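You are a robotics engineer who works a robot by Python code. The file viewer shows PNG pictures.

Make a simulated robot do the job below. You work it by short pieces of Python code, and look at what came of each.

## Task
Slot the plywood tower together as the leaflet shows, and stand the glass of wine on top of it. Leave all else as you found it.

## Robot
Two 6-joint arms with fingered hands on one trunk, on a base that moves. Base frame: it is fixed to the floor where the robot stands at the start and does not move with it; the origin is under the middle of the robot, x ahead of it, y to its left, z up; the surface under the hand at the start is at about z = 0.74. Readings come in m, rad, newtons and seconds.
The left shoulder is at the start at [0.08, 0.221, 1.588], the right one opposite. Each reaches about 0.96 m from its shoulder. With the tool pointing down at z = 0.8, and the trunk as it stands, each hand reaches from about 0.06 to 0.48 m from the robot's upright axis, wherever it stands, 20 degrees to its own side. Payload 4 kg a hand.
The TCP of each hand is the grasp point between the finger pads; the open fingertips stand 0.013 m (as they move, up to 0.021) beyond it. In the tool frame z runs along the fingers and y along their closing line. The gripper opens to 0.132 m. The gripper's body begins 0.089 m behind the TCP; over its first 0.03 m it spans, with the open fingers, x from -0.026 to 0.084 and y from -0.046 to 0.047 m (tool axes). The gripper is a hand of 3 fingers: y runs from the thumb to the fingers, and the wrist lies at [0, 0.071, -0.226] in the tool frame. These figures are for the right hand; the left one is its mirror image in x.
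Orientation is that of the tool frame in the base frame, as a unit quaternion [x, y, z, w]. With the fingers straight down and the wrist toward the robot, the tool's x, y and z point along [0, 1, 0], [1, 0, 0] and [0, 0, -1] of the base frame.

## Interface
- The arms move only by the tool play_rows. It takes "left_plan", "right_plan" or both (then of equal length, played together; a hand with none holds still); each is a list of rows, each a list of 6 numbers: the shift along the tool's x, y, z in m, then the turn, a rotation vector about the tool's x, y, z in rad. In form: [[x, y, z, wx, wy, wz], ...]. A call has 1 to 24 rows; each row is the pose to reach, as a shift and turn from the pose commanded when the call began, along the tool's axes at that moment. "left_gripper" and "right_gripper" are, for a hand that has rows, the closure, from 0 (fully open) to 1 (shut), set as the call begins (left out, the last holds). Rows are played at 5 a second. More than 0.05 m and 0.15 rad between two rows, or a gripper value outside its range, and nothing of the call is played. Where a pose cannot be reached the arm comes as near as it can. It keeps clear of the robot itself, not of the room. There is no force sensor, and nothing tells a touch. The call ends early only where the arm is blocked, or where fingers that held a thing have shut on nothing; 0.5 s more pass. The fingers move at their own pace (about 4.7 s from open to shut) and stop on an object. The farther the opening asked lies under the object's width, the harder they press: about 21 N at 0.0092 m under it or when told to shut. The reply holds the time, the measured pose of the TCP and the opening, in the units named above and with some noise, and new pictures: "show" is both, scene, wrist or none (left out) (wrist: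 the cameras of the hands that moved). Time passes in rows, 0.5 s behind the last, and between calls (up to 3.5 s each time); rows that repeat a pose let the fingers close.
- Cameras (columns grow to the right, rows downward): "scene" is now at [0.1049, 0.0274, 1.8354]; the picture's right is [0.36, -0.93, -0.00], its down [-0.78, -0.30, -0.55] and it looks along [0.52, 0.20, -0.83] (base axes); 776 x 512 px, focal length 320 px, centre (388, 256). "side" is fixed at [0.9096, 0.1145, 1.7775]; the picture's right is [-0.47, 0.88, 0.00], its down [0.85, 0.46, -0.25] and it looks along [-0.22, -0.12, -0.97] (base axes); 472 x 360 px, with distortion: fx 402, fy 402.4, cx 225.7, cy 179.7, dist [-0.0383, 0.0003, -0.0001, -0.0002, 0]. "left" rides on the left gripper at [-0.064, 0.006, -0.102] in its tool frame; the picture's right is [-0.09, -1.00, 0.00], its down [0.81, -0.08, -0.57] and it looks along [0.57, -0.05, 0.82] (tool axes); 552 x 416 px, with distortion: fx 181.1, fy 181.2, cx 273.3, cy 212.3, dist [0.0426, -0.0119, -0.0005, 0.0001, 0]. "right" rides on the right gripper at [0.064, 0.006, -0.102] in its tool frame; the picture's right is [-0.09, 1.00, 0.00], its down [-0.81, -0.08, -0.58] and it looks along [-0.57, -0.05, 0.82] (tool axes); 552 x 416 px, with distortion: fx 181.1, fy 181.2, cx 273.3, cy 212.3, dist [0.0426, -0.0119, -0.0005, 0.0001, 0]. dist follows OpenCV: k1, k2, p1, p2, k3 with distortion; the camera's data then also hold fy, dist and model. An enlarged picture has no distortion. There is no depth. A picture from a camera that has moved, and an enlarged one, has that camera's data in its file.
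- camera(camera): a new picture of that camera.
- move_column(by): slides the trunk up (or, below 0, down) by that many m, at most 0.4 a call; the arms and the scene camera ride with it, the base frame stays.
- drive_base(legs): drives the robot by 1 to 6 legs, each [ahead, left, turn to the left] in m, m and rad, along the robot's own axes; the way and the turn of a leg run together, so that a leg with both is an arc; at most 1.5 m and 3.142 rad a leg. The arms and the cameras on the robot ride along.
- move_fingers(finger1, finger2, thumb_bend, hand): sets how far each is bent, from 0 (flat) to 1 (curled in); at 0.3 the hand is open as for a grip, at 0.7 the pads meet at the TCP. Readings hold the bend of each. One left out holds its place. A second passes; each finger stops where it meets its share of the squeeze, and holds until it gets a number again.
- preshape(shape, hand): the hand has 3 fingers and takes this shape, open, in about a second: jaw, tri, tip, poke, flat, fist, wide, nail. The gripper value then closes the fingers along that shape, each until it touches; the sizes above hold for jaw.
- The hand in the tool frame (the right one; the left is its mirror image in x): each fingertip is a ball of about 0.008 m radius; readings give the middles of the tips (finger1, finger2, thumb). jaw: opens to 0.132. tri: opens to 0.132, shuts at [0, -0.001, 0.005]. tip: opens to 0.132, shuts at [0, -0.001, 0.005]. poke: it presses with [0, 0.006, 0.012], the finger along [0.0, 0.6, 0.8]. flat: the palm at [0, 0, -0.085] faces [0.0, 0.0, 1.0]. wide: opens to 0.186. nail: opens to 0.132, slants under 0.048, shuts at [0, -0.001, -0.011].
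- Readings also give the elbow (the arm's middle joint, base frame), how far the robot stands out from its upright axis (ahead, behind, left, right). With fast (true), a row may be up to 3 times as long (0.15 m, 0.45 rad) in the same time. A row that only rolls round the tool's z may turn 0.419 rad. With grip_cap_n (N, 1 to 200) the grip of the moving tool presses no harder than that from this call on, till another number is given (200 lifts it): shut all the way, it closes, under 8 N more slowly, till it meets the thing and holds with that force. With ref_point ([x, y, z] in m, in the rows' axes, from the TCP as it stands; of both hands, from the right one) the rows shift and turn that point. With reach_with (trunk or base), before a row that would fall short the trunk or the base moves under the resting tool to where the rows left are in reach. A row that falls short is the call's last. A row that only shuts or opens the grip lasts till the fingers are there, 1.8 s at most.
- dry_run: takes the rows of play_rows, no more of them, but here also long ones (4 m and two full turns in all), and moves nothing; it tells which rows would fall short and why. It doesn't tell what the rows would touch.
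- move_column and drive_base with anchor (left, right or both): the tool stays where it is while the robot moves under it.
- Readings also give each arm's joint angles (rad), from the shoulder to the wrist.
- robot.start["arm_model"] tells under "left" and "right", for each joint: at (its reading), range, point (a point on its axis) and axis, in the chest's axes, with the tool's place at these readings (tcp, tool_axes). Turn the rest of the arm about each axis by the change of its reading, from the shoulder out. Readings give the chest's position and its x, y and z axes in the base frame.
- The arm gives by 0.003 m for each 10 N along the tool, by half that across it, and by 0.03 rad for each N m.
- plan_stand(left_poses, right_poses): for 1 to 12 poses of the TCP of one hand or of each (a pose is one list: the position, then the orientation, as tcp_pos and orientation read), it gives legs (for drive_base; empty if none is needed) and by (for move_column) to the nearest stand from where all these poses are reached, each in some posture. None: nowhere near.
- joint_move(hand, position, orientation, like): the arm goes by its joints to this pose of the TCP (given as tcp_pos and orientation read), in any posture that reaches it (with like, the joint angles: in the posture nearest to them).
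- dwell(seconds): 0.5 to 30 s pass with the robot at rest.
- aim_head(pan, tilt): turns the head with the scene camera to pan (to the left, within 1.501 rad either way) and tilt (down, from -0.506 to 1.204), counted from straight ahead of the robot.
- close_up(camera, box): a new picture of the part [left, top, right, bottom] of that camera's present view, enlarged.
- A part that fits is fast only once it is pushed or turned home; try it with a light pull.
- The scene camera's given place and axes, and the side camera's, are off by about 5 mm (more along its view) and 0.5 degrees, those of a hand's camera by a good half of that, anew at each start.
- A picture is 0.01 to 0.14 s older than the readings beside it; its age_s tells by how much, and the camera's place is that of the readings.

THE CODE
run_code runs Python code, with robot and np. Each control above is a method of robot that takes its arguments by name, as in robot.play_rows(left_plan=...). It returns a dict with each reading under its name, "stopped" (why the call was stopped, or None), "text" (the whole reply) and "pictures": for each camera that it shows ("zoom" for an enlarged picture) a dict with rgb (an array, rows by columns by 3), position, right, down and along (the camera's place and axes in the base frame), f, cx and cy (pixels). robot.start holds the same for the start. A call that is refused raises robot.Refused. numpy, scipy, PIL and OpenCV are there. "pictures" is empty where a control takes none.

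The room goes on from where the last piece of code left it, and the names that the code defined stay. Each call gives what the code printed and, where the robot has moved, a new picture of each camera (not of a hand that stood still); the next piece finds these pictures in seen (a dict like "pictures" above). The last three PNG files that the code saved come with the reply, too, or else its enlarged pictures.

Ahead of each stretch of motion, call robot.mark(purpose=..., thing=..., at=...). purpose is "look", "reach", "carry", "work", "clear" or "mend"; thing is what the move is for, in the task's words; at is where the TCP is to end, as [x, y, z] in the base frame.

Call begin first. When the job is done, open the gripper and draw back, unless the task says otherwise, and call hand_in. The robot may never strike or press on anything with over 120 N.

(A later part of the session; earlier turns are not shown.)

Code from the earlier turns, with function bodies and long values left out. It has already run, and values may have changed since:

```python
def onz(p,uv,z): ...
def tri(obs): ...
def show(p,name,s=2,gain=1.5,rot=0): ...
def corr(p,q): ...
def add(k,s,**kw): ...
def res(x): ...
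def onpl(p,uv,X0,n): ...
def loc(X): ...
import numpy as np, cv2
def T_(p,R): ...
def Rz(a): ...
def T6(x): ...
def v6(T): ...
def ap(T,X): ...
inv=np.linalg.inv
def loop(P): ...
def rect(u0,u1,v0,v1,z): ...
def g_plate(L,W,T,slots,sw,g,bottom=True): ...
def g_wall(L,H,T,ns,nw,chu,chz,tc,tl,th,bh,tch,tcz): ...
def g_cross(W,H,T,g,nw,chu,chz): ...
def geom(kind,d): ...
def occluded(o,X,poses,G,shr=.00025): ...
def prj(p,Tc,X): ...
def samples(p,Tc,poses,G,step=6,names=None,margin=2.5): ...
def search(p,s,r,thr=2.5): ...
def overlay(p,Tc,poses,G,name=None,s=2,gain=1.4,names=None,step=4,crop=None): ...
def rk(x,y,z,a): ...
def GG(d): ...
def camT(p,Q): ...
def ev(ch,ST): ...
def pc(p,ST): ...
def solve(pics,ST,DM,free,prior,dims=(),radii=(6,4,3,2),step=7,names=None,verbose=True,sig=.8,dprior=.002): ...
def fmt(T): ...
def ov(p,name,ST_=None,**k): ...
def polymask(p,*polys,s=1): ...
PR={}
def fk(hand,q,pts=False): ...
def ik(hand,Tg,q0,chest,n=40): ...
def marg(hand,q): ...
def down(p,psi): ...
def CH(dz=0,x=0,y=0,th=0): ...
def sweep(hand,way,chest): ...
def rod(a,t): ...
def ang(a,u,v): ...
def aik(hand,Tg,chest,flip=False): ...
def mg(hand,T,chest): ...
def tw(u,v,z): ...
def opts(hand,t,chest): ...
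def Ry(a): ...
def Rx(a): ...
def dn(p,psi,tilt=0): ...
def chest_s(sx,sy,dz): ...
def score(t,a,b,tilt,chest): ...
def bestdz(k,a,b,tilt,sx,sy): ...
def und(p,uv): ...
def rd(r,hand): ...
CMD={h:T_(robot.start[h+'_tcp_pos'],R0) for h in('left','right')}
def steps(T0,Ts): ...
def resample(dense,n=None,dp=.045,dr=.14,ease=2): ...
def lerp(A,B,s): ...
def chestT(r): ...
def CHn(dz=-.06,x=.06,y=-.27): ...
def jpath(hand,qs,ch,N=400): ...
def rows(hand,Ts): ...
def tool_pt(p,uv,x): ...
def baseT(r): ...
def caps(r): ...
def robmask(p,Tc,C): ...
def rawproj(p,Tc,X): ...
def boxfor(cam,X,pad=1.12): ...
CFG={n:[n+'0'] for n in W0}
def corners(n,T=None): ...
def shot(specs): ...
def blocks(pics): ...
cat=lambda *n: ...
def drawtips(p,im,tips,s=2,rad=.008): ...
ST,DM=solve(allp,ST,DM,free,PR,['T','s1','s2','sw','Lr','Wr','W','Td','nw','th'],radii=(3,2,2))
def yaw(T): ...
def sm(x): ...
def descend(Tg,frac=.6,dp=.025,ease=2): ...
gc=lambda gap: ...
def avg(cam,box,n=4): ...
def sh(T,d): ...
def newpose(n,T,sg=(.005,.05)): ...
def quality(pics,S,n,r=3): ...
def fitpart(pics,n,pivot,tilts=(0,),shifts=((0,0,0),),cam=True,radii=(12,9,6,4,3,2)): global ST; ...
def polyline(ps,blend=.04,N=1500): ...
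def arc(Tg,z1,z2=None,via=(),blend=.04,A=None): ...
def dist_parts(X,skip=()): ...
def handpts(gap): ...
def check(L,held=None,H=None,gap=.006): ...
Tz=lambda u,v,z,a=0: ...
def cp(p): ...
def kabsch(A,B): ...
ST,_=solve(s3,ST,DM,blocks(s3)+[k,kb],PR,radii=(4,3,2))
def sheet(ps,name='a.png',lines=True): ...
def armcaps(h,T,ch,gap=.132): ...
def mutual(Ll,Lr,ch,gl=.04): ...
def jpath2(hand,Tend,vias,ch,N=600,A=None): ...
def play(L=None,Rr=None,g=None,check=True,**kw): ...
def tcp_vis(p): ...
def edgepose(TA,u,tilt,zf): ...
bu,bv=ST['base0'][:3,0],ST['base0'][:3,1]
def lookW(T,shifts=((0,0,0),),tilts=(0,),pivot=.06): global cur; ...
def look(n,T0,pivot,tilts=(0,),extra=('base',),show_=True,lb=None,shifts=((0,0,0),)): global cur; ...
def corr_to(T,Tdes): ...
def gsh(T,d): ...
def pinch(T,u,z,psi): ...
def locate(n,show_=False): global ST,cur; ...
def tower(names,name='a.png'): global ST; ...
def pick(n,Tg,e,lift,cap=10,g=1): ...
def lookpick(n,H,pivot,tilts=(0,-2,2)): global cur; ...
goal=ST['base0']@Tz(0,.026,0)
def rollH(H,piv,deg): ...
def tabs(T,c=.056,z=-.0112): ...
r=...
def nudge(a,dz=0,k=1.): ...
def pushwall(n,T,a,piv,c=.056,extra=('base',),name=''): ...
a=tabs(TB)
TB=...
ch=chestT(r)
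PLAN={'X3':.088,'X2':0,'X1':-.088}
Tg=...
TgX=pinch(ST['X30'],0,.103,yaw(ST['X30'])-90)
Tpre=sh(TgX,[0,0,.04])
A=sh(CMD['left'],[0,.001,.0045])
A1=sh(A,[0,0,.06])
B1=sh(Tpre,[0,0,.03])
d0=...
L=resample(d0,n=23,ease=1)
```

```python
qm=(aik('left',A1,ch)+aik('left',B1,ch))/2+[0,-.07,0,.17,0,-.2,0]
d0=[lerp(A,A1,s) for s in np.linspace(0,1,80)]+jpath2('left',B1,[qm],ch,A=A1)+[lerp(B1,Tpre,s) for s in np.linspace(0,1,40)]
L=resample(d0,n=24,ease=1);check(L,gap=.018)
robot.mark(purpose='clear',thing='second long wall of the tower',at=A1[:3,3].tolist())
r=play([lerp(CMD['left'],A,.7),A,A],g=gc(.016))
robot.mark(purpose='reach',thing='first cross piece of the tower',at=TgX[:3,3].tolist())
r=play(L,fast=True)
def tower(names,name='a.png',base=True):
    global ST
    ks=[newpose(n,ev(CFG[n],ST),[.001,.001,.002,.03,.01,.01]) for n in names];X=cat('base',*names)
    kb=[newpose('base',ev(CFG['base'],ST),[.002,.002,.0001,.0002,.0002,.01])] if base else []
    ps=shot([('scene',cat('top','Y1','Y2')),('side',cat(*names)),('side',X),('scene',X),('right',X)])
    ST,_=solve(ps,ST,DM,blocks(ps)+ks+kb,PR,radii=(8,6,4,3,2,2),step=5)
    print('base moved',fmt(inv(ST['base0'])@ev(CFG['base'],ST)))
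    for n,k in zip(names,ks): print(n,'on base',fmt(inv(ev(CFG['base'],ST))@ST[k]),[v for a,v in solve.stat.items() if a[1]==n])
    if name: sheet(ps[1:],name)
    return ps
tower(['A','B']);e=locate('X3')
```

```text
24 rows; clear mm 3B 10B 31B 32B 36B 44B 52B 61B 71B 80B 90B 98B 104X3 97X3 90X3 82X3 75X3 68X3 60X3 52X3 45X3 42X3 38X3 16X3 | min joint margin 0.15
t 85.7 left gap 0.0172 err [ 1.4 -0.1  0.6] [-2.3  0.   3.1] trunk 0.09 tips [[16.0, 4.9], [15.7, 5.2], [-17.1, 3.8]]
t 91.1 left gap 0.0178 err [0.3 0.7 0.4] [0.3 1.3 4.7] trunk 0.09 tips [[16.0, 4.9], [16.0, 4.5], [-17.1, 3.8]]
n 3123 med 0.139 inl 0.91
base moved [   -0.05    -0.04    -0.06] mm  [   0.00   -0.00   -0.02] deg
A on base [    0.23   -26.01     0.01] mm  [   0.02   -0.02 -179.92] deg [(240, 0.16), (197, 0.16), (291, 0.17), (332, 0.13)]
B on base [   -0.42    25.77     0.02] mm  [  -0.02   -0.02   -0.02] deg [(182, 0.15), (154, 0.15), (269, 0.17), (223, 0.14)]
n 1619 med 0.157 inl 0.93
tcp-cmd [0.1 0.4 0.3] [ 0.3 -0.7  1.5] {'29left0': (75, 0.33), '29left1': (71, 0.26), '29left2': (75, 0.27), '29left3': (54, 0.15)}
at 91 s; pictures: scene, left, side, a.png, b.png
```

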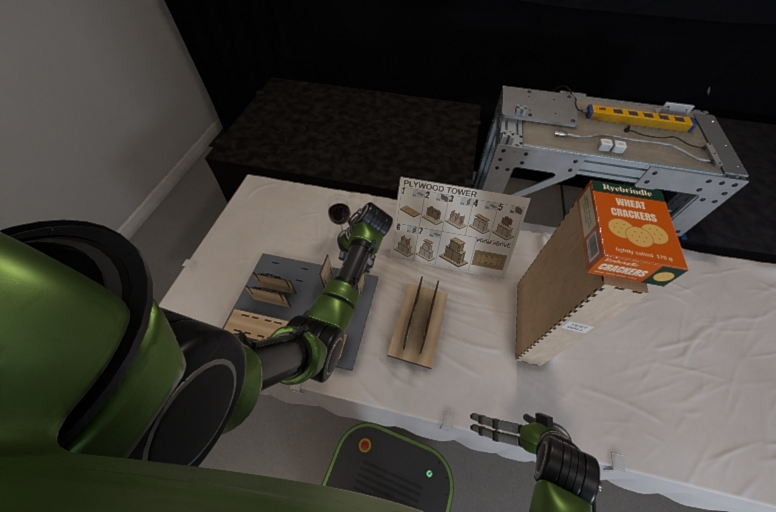

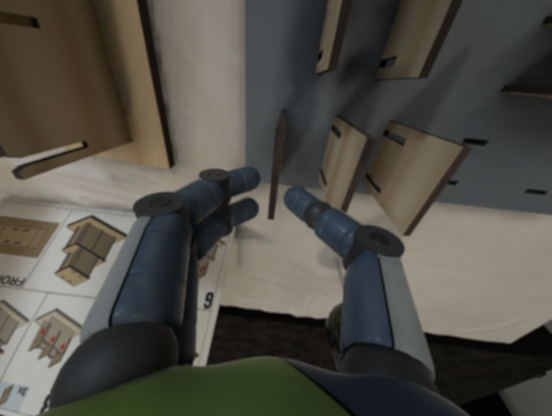

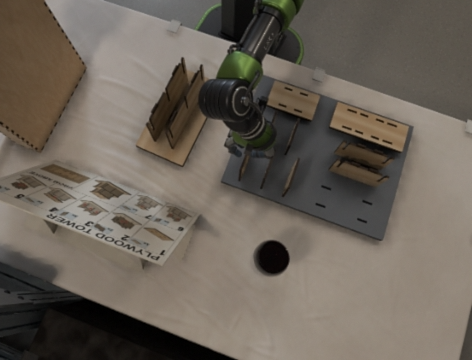

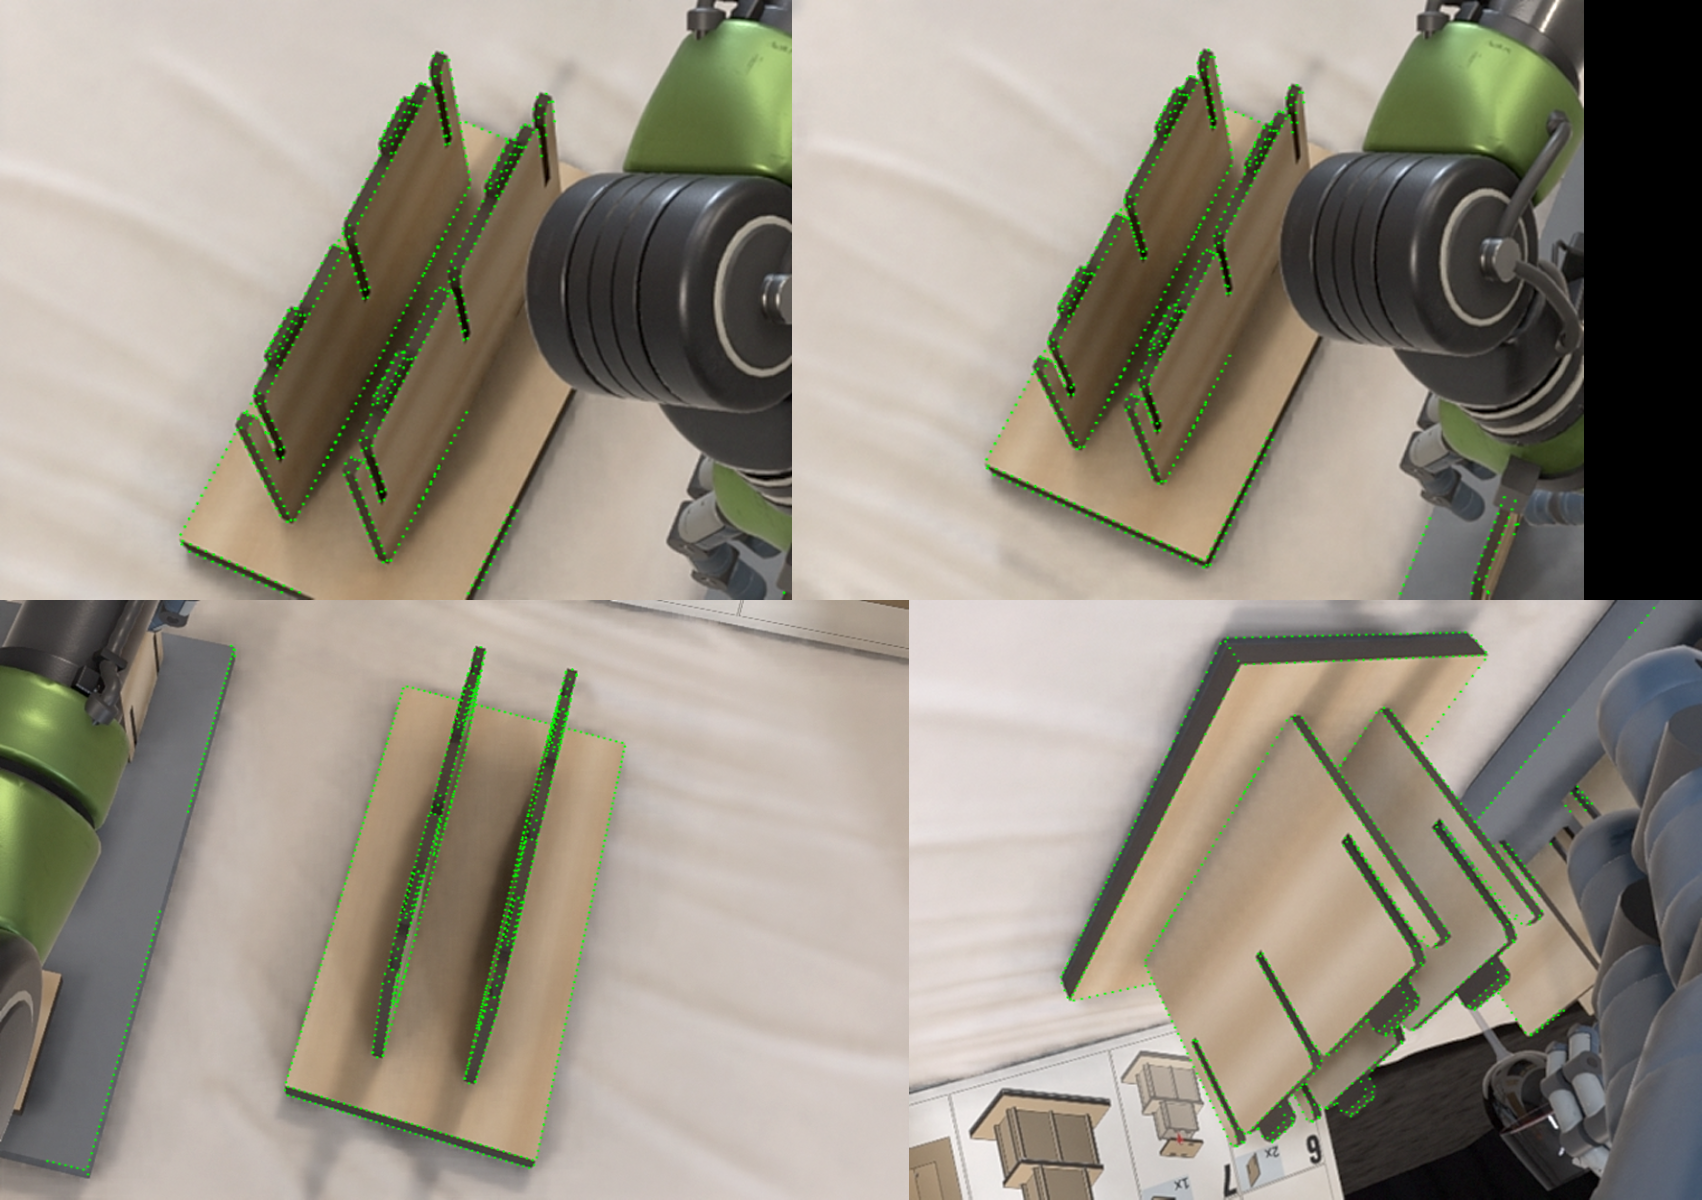

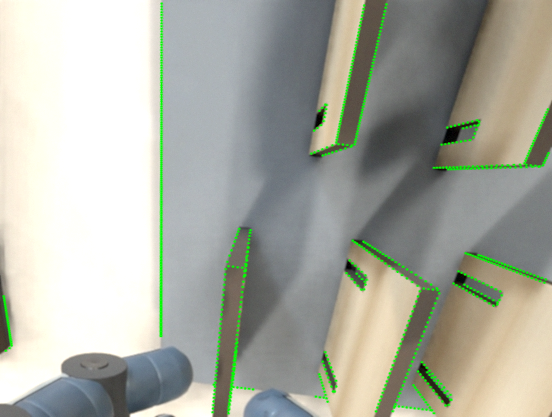

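```python
CFG['base']=['base0']
Tg=pick('X3',TgX,e,0)
goal=ST['base0']@Tz(.088,0,0,-90);H=inv(TgX)@ST['X30']
robot.mark(purpose='carry',thing='first cross piece of the tower',at=(goal@inv(H))[:3,3].tolist())
r=play([sh(Tg,[0,0,z]) for z in(.004,.011,.022,.045,.075,.10,.115)])
TX,H=lookpick('X3',H,.103)
```

```text
t 92.5 left gap 0.0178 err [1.8 0.8 0.3] [ 0.4 -0.7  4.8] trunk 0.09 tips [[16.0, 4.9], [16.0, 4.5], [-17.1, 3.8]]
t 94.3 left gap 0.0032 err [ 1.6  0.6 -0.2] [ 0.4 -0.8  2.8] trunk 0.09 tips [[8.5, 5.4], [8.4, 5.2], [-9.8, 2.5]]
t 96.2 left gap 0.0032 err [ 2.  -0.2 -0.7] [ 0.5 -2.7  4.9] trunk 0.09 tips [[8.5, 5.4], [8.4, 5.2], [-9.8, 2.5]]
q [189, 189, 82] of 245
n 2366 med 0.185 inl 0.91
X3 [  629.90    24.48   863.54] mm  [   1.68   -1.51    6.25] deg [0.2  0.05 0.19 0.57 1.91 0.73]
{'30left0': (78, 0.18), '30left1': (88, 0.1), '30left2': (76, 0.18), '30side3': (89, 0.11)}
tcp-cmd [ 0.8 -0.1 -1.1] [ 1.  -3.2  2.2]
in hand [    1.77   -11.95   105.56] mm  [-173.86    1.22    1.39] deg 
planned [    0.01    -8.88   106.88] mm  [-175.50    0.01    0.00] deg
at 96 s; pictures: scene, left, side, a.png
```

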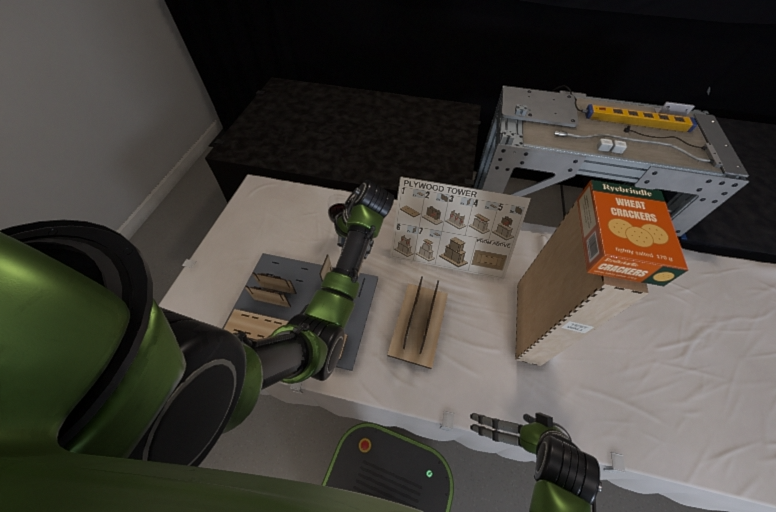

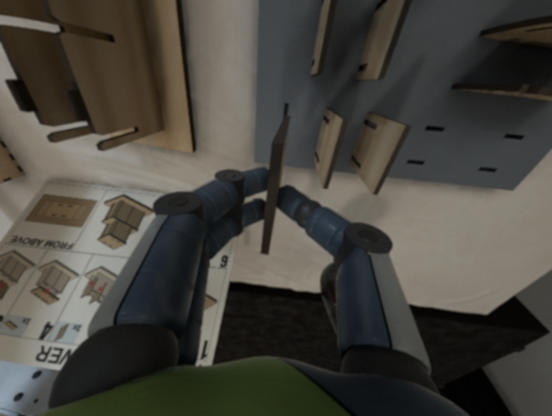

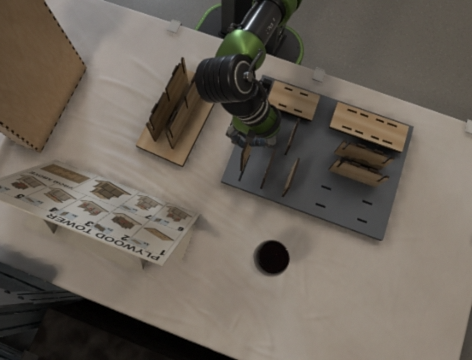

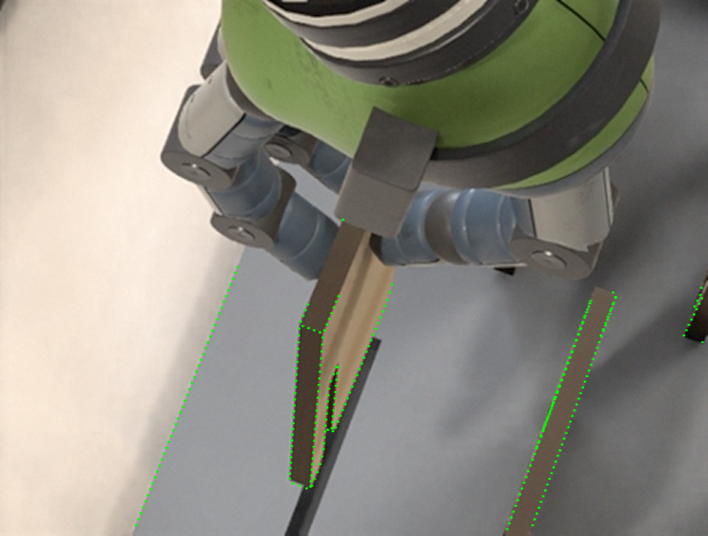

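```python
H=rollH(H,.103,.6)
Tg=sh(goal,[0,0,.129])@inv(H)
L=resample(arc(Tg,1.02,1.022,blend=.02));check(L,'X3',H);r=play(L)
LBX=[[130,0,430,226],[190,70,370,206],[170,160,380,318]]
def feet(T,Hh=.12):
    M=inv(goal)@T;a=ap(M,[[-.026,0,0],[.026,0,0]])*1000-[[-26,0,Hh*1000],[26,0,Hh*1000]];print('slot mouths',a.round(2).tolist(),'top',(ap(M,[0,0,Hh])*1000).round(2)[:2]);return a
TX,H=look('X3',rd(r,'left')@H,.103,(0,-1.5,1.5),extra=('A','B'),lb=LBX);a=feet(TX)
```

```text
15 rows; clear mm 102X2/49X2 120X2/53X2 142X2/69X2 154X2/83X2 163B/95X2 150B/101B 139B/80B 130B/60B 123B/44B 119B/35B 117B/31B 117B/28B 117B/27B 106A/21A 92A/9B | min joint margin 0.1
t 99.8 left gap 0.0032 err [ 2.2 -1.3 -0.2] [-1.8  0.7 -0.1] trunk 0.09 tips [[8.5, 5.4], [8.4, 5.2], [-9.8, 2.5]]
q [287, 287, 287] of 372
n 3219 med 0.173 inl 0.87
X3 [  663.26  -197.41   888.75] mm  [  -0.12   -0.12  -86.36] deg [0.1  0.07 0.25 0.66 1.1  0.71]
{'31left0': (71, 0.26), '31left1': (115, 0.25), '31left2': (81, 0.17), '31side3': (61, 0.12), '31scene4': (35, 0.12), '31right5': (143, 0.22)}
tcp-cmd [ 1.3  0.  -1.3] [-1.3 -3.2 -2.4]
in hand [    1.64   -12.45   104.97] mm  [-173.56    1.25    1.35] deg
to goal [    0.08     1.09   128.24] mm  [  -0.12   -0.12   -0.10] deg
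slot mouths [[0.08, 1.13, 8.19], [0.08, 1.05, 8.3]] top [-0.16  1.33]
at 100 s; pictures: scene, left, side, a.png
```

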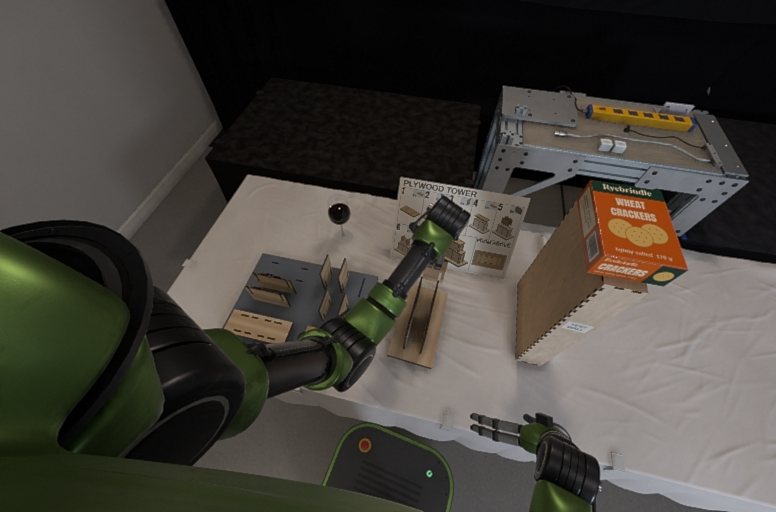

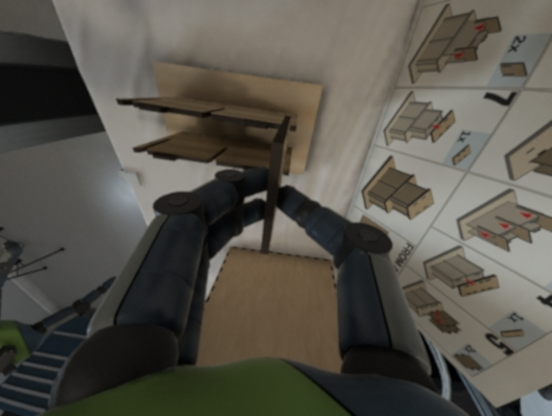

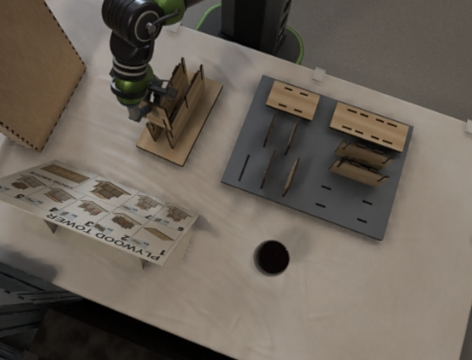

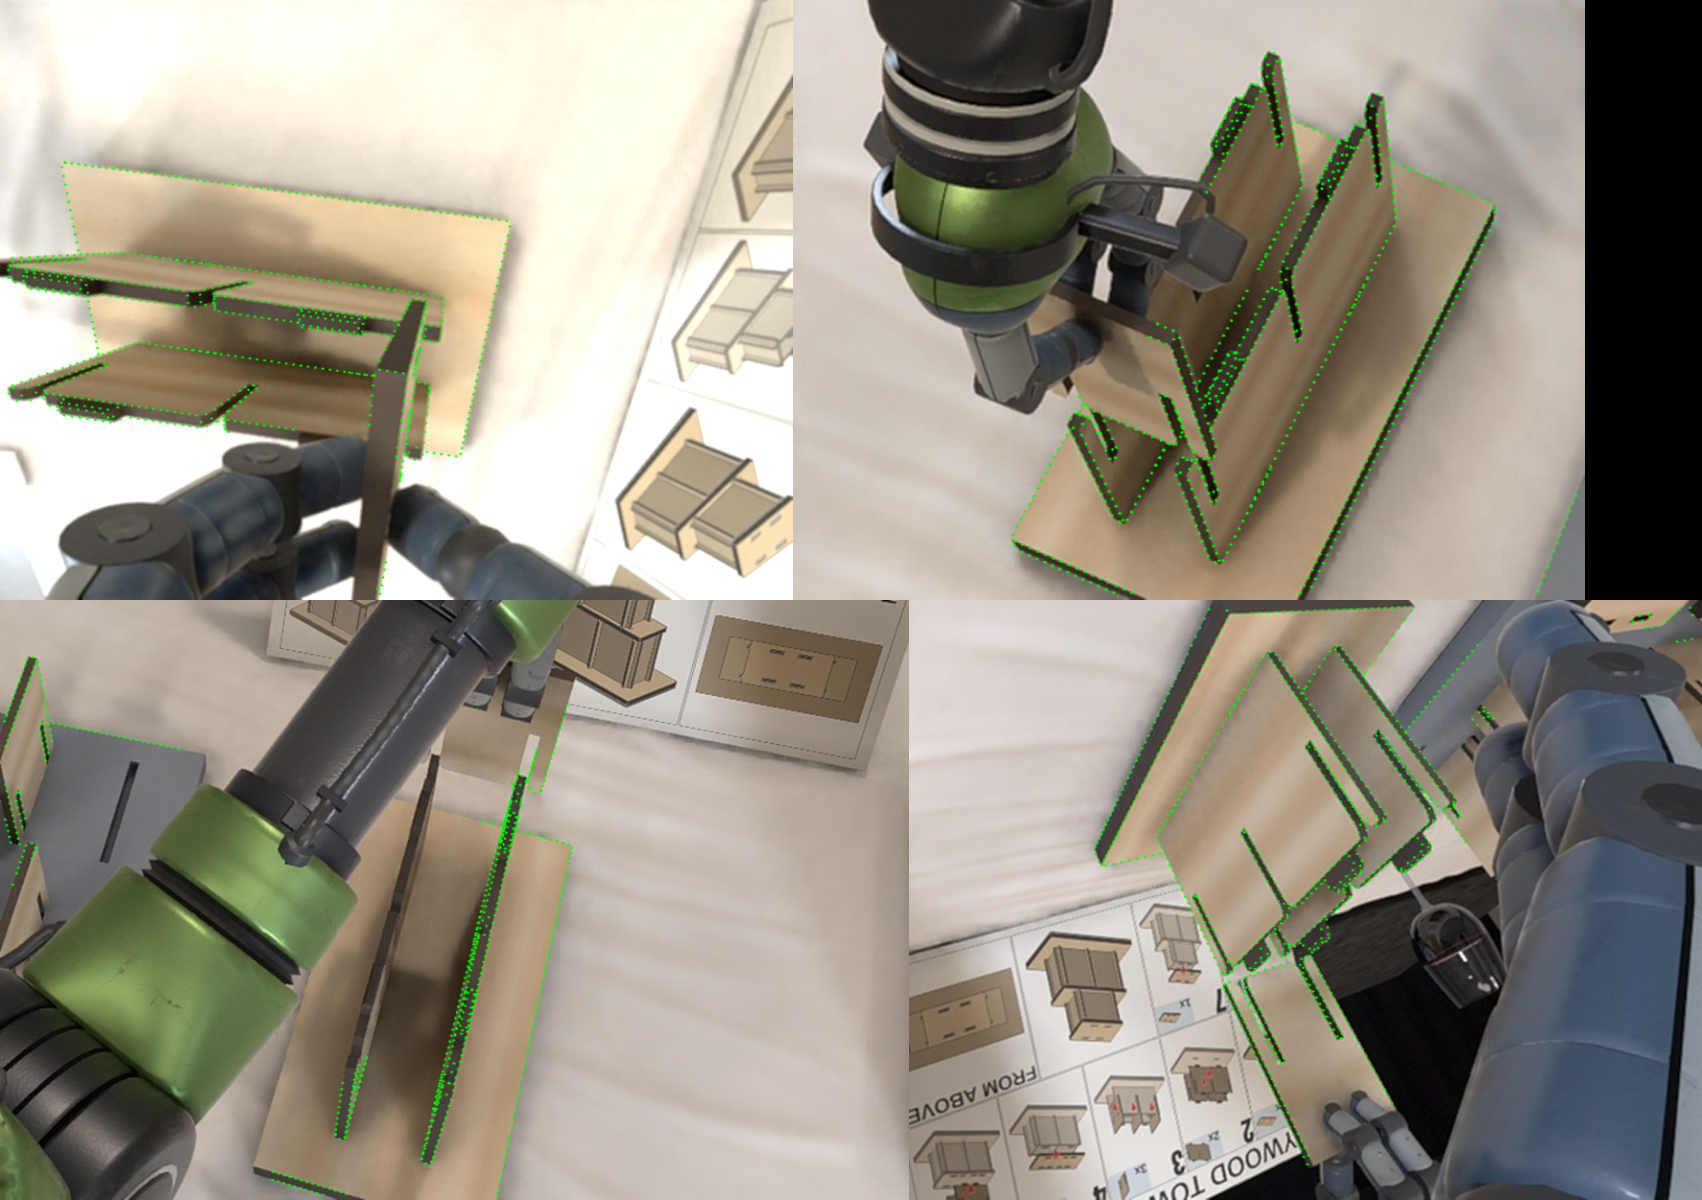

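```python
def slide(T,z1,zs=None,k=1.,ref=.05):
    M=inv(goal)@T;off=ap(M,[0,0,ref])[:2]-[.0001,-.0001];z0=M[2,3]
    A=CMD['left'];Tg=gsh(A,np.r_[-off*k,z1-z0])
    if zs is None: L=resample([lerp(A,Tg,s) for s in np.linspace(0,1,400)],dp=.014);zs=[A[2,3]-t[2,3] for t in L]
    return play([gsh(A,np.r_[-off*k,-z]) for z in zs])
robot.mark(purpose='work',thing='first cross piece, into the notches',at=(goal@inv(H))[:3,3].tolist())
r=slide(TX,.095,zs=[.003,.007,.011,.016,.024,.033],ref=0)
TX,H=look('X3',goal@Tz(0,0,.096),.103,(0,),extra=('A','B'),lb=LBX,shifts=[(0,0,0),(0,0,.01),(0,0,.02)]);a=feet(TX)
```

```text
t 101.4 left gap 0.003 err [ 1.6 -1.6 -0.2] [-1.6 -2.2  1.2] trunk 0.09 tips [[7.5, 5.0], [8.4, 5.2], [-11.5, 4.5]]
q [258, 258, 258] of 343
n 3175 med 0.174 inl 0.86
X3 [  662.42  -197.79   856.67] mm  [   0.35   -0.01  -86.39] deg [0.11 0.06 0.2  0.64 1.09 0.71]
{'32left0': (68, 0.3), '32left1': (108, 0.22), '32left2': (75, 0.16), '32side3': (53, 0.11), '32scene4': (35, 0.25), '32right5': (129, 0.23)}
tcp-cmd [ 0.7 -0.4 -0. ] [-2.1 -4.  -0.7]
in hand [    1.43   -13.39   105.23] mm  [-173.12    1.08    1.46] deg
to goal [    0.40     0.23    96.16] mm  [   0.36   -0.01   -0.12] deg
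slot mouths [[0.4, 0.28, -23.84], [0.4, 0.17, -23.83]] top [ 0.39 -0.52]
at 101 s; pictures: scene, left, side, a.png
```

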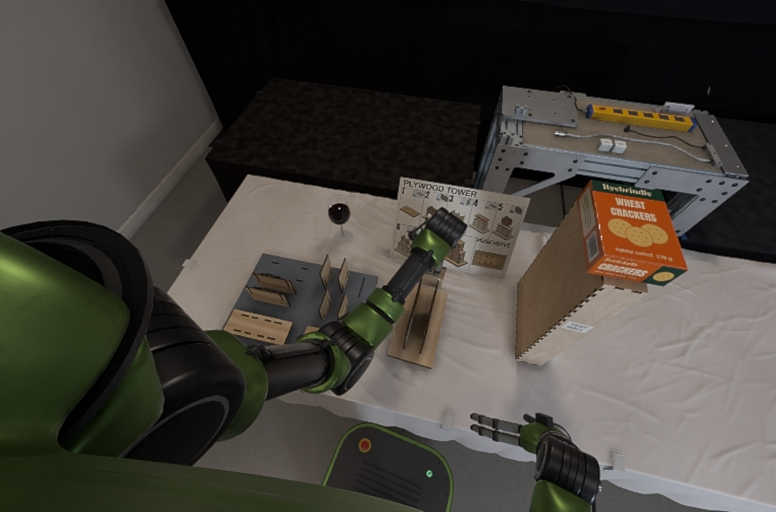

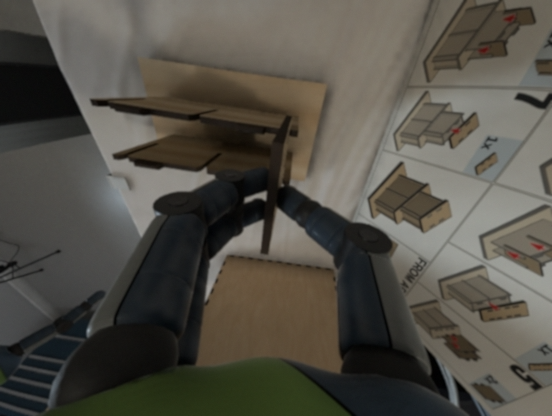

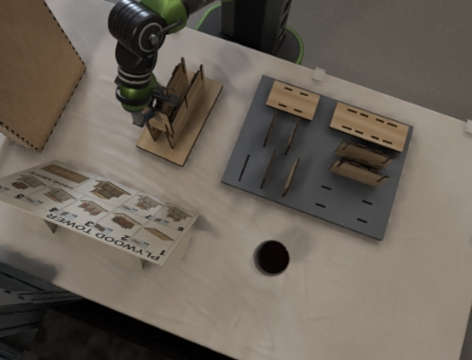

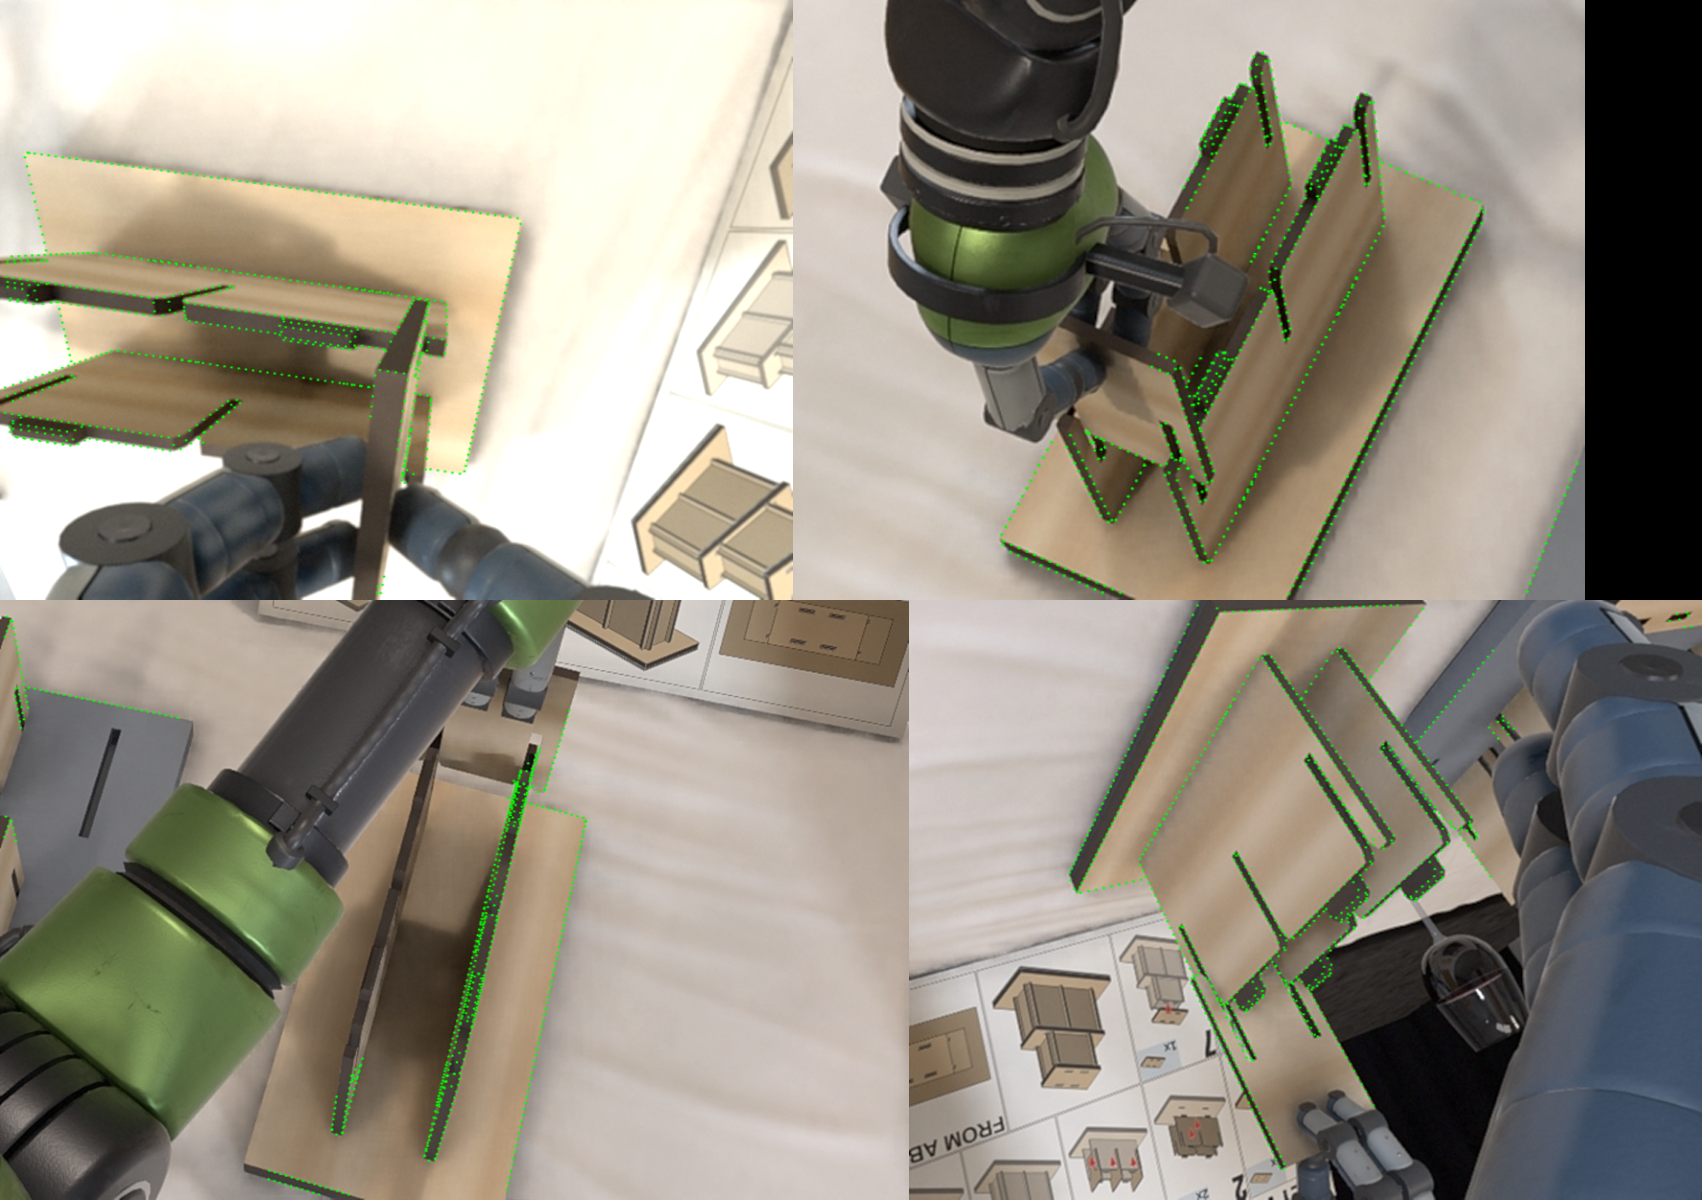

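```python
r=slide(TX,.028,ref=.08)
TX,H=look('X3',goal@Tz(0,0,.029),.103,(0,),extra=('A','B'),lb=LBX,shifts=[(0,0,0),(0,0,.01),(0,0,.03)],show_=False);a=feet(TX)
z0=(inv(goal)@TX)[2,3]
print(ap(inv(ST['base0'])@goal@inv(H),[[-.012,.008,.005],[.012,.008,.005],[-.012,.036,-.025],[.012,.036,-.025]])*1000)
if abs(z0-.028)<.003:
    r=slide(TX,0,zs=[.005,.012,.019,z0-.003,z0+.001,z0+.004],ref=.1)
    TX,H=look('X3',goal@Tz(0,0,.0005),.103,(0,),extra=('A','B'),lb=LBX,shifts=[(0,0,0),(0,0,.004),(0,0,.01)],show_=False);a=feet(TX)
sheet(cur)
```

```text
t 103.4 left gap 0.003 err [ 2.2 -0.7 -0.3] [-1.5 -2.2  2.7] trunk 0.09 tips [[7.5, 5.0], [8.4, 5.2], [-11.5, 4.5]]
q [193, 193, 145] of 256
n 2710 med 0.221 inl 0.85
X3 [  660.90  -197.08   788.21] mm  [  -0.73    0.05  -86.12] deg [0.13 0.07 0.21 0.71 1.24 0.73]
{'33left0': (56, 0.38), '33left1': (89, 0.27), '33left2': (74, 0.17), '33side3': (40, 0.21), '33scene4': (22, 0.26), '33right5': (73, 0.18)}
tcp-cmd [ 0.9 -0.1 -0.3] [ 2.6 -4.5 -0.4]
in hand [    1.69   -11.45   105.43] mm  [-174.26    1.31    1.23] deg
to goal [   -0.40    -1.24    27.70] mm  [  -0.73    0.06    0.15] deg
slot mouths [[-0.4, -1.31, -92.27], [-0.4, -1.17, -92.32]] top [-0.29  0.28]
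[[ 78.4402  10.9667 102.1758]
 [ 78.8963 -13.0215 101.5765]
 [ 53.5863   9.6791 134.8043]
 [ 54.0423 -14.3091 134.2051]]
t 105.0 left gap 0.0032 err [ 1.5 -1.6  2.6] [-2.8 -6.5  1.2] trunk 0.09 tips [[7.5, 5.0], [8.4, 5.2], [-10.4, 3.0]]
q [167, 166, 164] of 223
n 2544 med 0.246 inl 0.8
X3 [  661.83  -197.52   759.74] mm  [   0.03    0.13  -86.51] deg [0.13 0.08 0.18 0.77 1.22 0.79]
{'34left0': (47, 0.45), '34left1': (70, 0.22), '34left2': (70, 0.28), '34side3': (28, 0.17), '34scene4': (17, 0.17), '34right5': (77, 0.15)}
tcp-cmd [ 0.6 -0.5  2.3] [-3.8 -9.6 -1.2]
in hand [    0.74   -12.24   104.73] mm  [-173.76    0.82    1.52] deg
to goal [    0.09    -0.34    -0.77] mm  [   0.03    0.14   -0.24] deg
slot mouths [[0.09, -0.23, -120.71], [0.09, -0.45, -120.83]] top [ 0.38 -0.41]
at 105 s; pictures: scene, left, side, a.png
```

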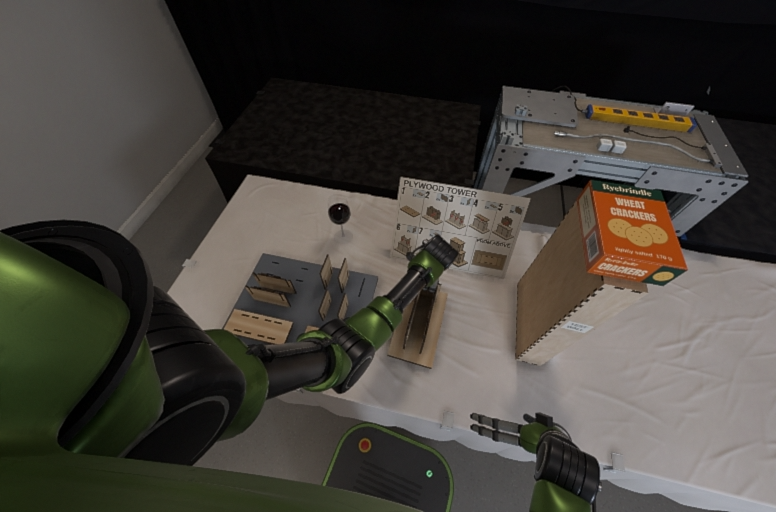

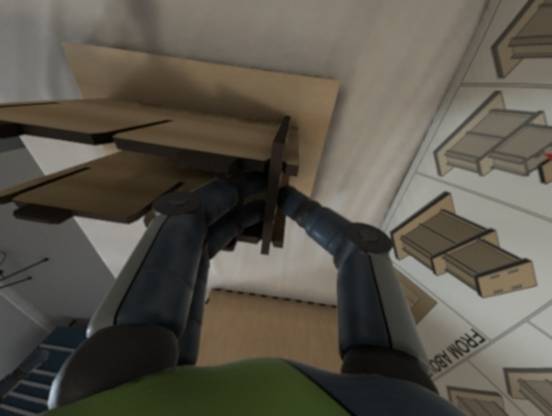

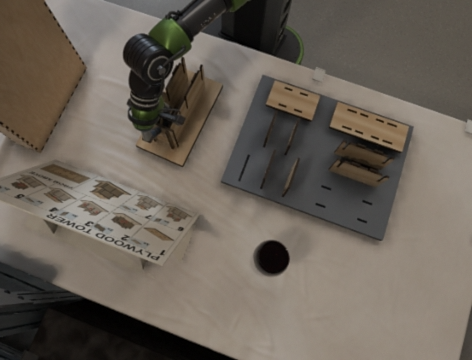

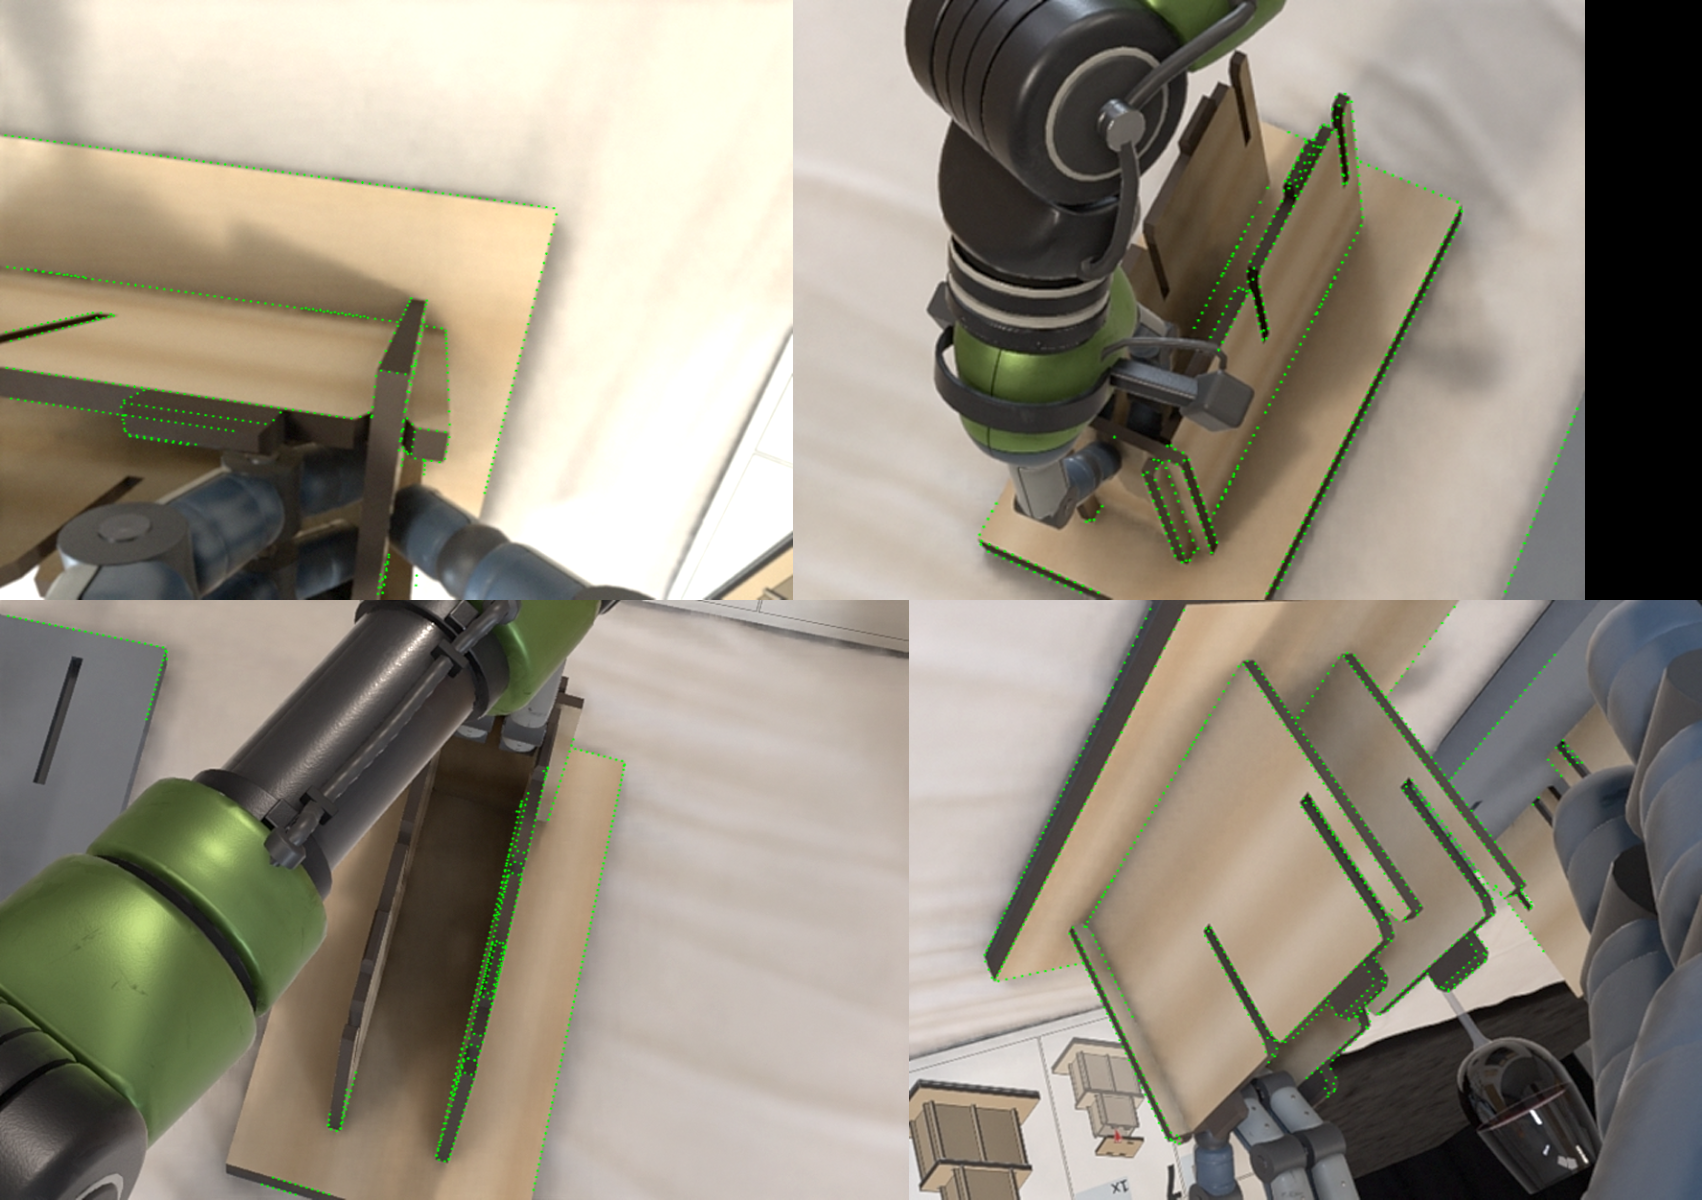

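```python
def release(thing,gap=.016,centre=True):
    A=CMD['left'];d=np.zeros(3)
    if centre: v=ap(inv(ST['base0'])@tcp_vis(cur[0]),[0,.025,-.012])[1];d=-bv*v;print('centring',round(v*1000,1))
    robot.mark(purpose='clear',thing=thing,at=sh(A,[0,0,.06])[:3,3].tolist())
    return play([sh(A,[0,0,.002]),sh(A,d*.5+[0,0,.003]),sh(A,d+[0,0,.003])],g=gc(gap))
def goto(Tg,z1,pre=.04,gap=.018,**kw):
    A=CMD['left'];A1=sh(A,[0,0,.03])
    L=[sh(A,[0,0,z]) for z in(.006,.016,.03)]+resample(arc(sh(Tg,[0,0,pre]),z1,A=A1,blend=.025,**kw),ease=1);check(L,gap=gap);return L
r=release('first cross piece of the tower')
TgX=pinch(ST['X20'],0,.103,yaw(ST['X20'])-90+.8)
robot.mark(purpose='reach',thing='second cross piece of the tower',at=TgX[:3,3].tolist())
r=play(goto(TgX,.94))
ps=tower(['A','B','X3']);e=locate('X2')
```

```text
centring -2.2
t 106.0 left gap 0.017 err [ 0.3 -0.9 -0.7] [ 1.2 -4.9 -1.8] trunk 0.09 tips [[15.1, 4.9], [15.2, 5.6], [-17.1, 4.5]]
17 rows; clear mm 0B 0B 1B 5B 22B 36B 36B 45B 60B 79X3 97X3 89X2 73X2 60X2 55X2 36X2 16X2 | min joint margin 0.3
t 110.0 left gap 0.0173 err [-0.8  1.6 -0.1] [ 2.3 -0.   4.7] trunk 0.09 tips [[16.0, 4.8], [15.2, 5.6], [-17.1, 4.5]]
n 3558 med 0.142 inl 0.92
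base moved [   -0.01    -0.05    -0.05] mm  [  -0.00   -0.00   -0.01] deg
A on base [   -0.26   -25.92     0.06] mm  [  -0.02    0.02 -179.92] deg [(227, 0.16), (182, 0.18), (267, 0.15), (286, 0.14)]
B on base [    0.01    25.90     0.08] mm  [   0.01   -0.04    0.01] deg [(205, 0.16), (175, 0.16), (230, 0.23), (213, 0.14)]
X3 on base [   87.21    -0.03    -0.47] mm  [  -0.17    0.01  -90.19] deg [(68, 0.11), (57, 0.12), (96, 0.12), (89, 0.16)]
n 1455 med 0.143 inl 0.92
tcp-cmd [-0.9  1.4 -0.7] [ 3.1 -1.1  2. ] {'36left0': (73, 0.27), '36left1': (69, 0.34), '36left2': (74, 0.24), '36left3': (54, 0.19)}
at 110 s; pictures: scene, left, side, a.png, b.png
```

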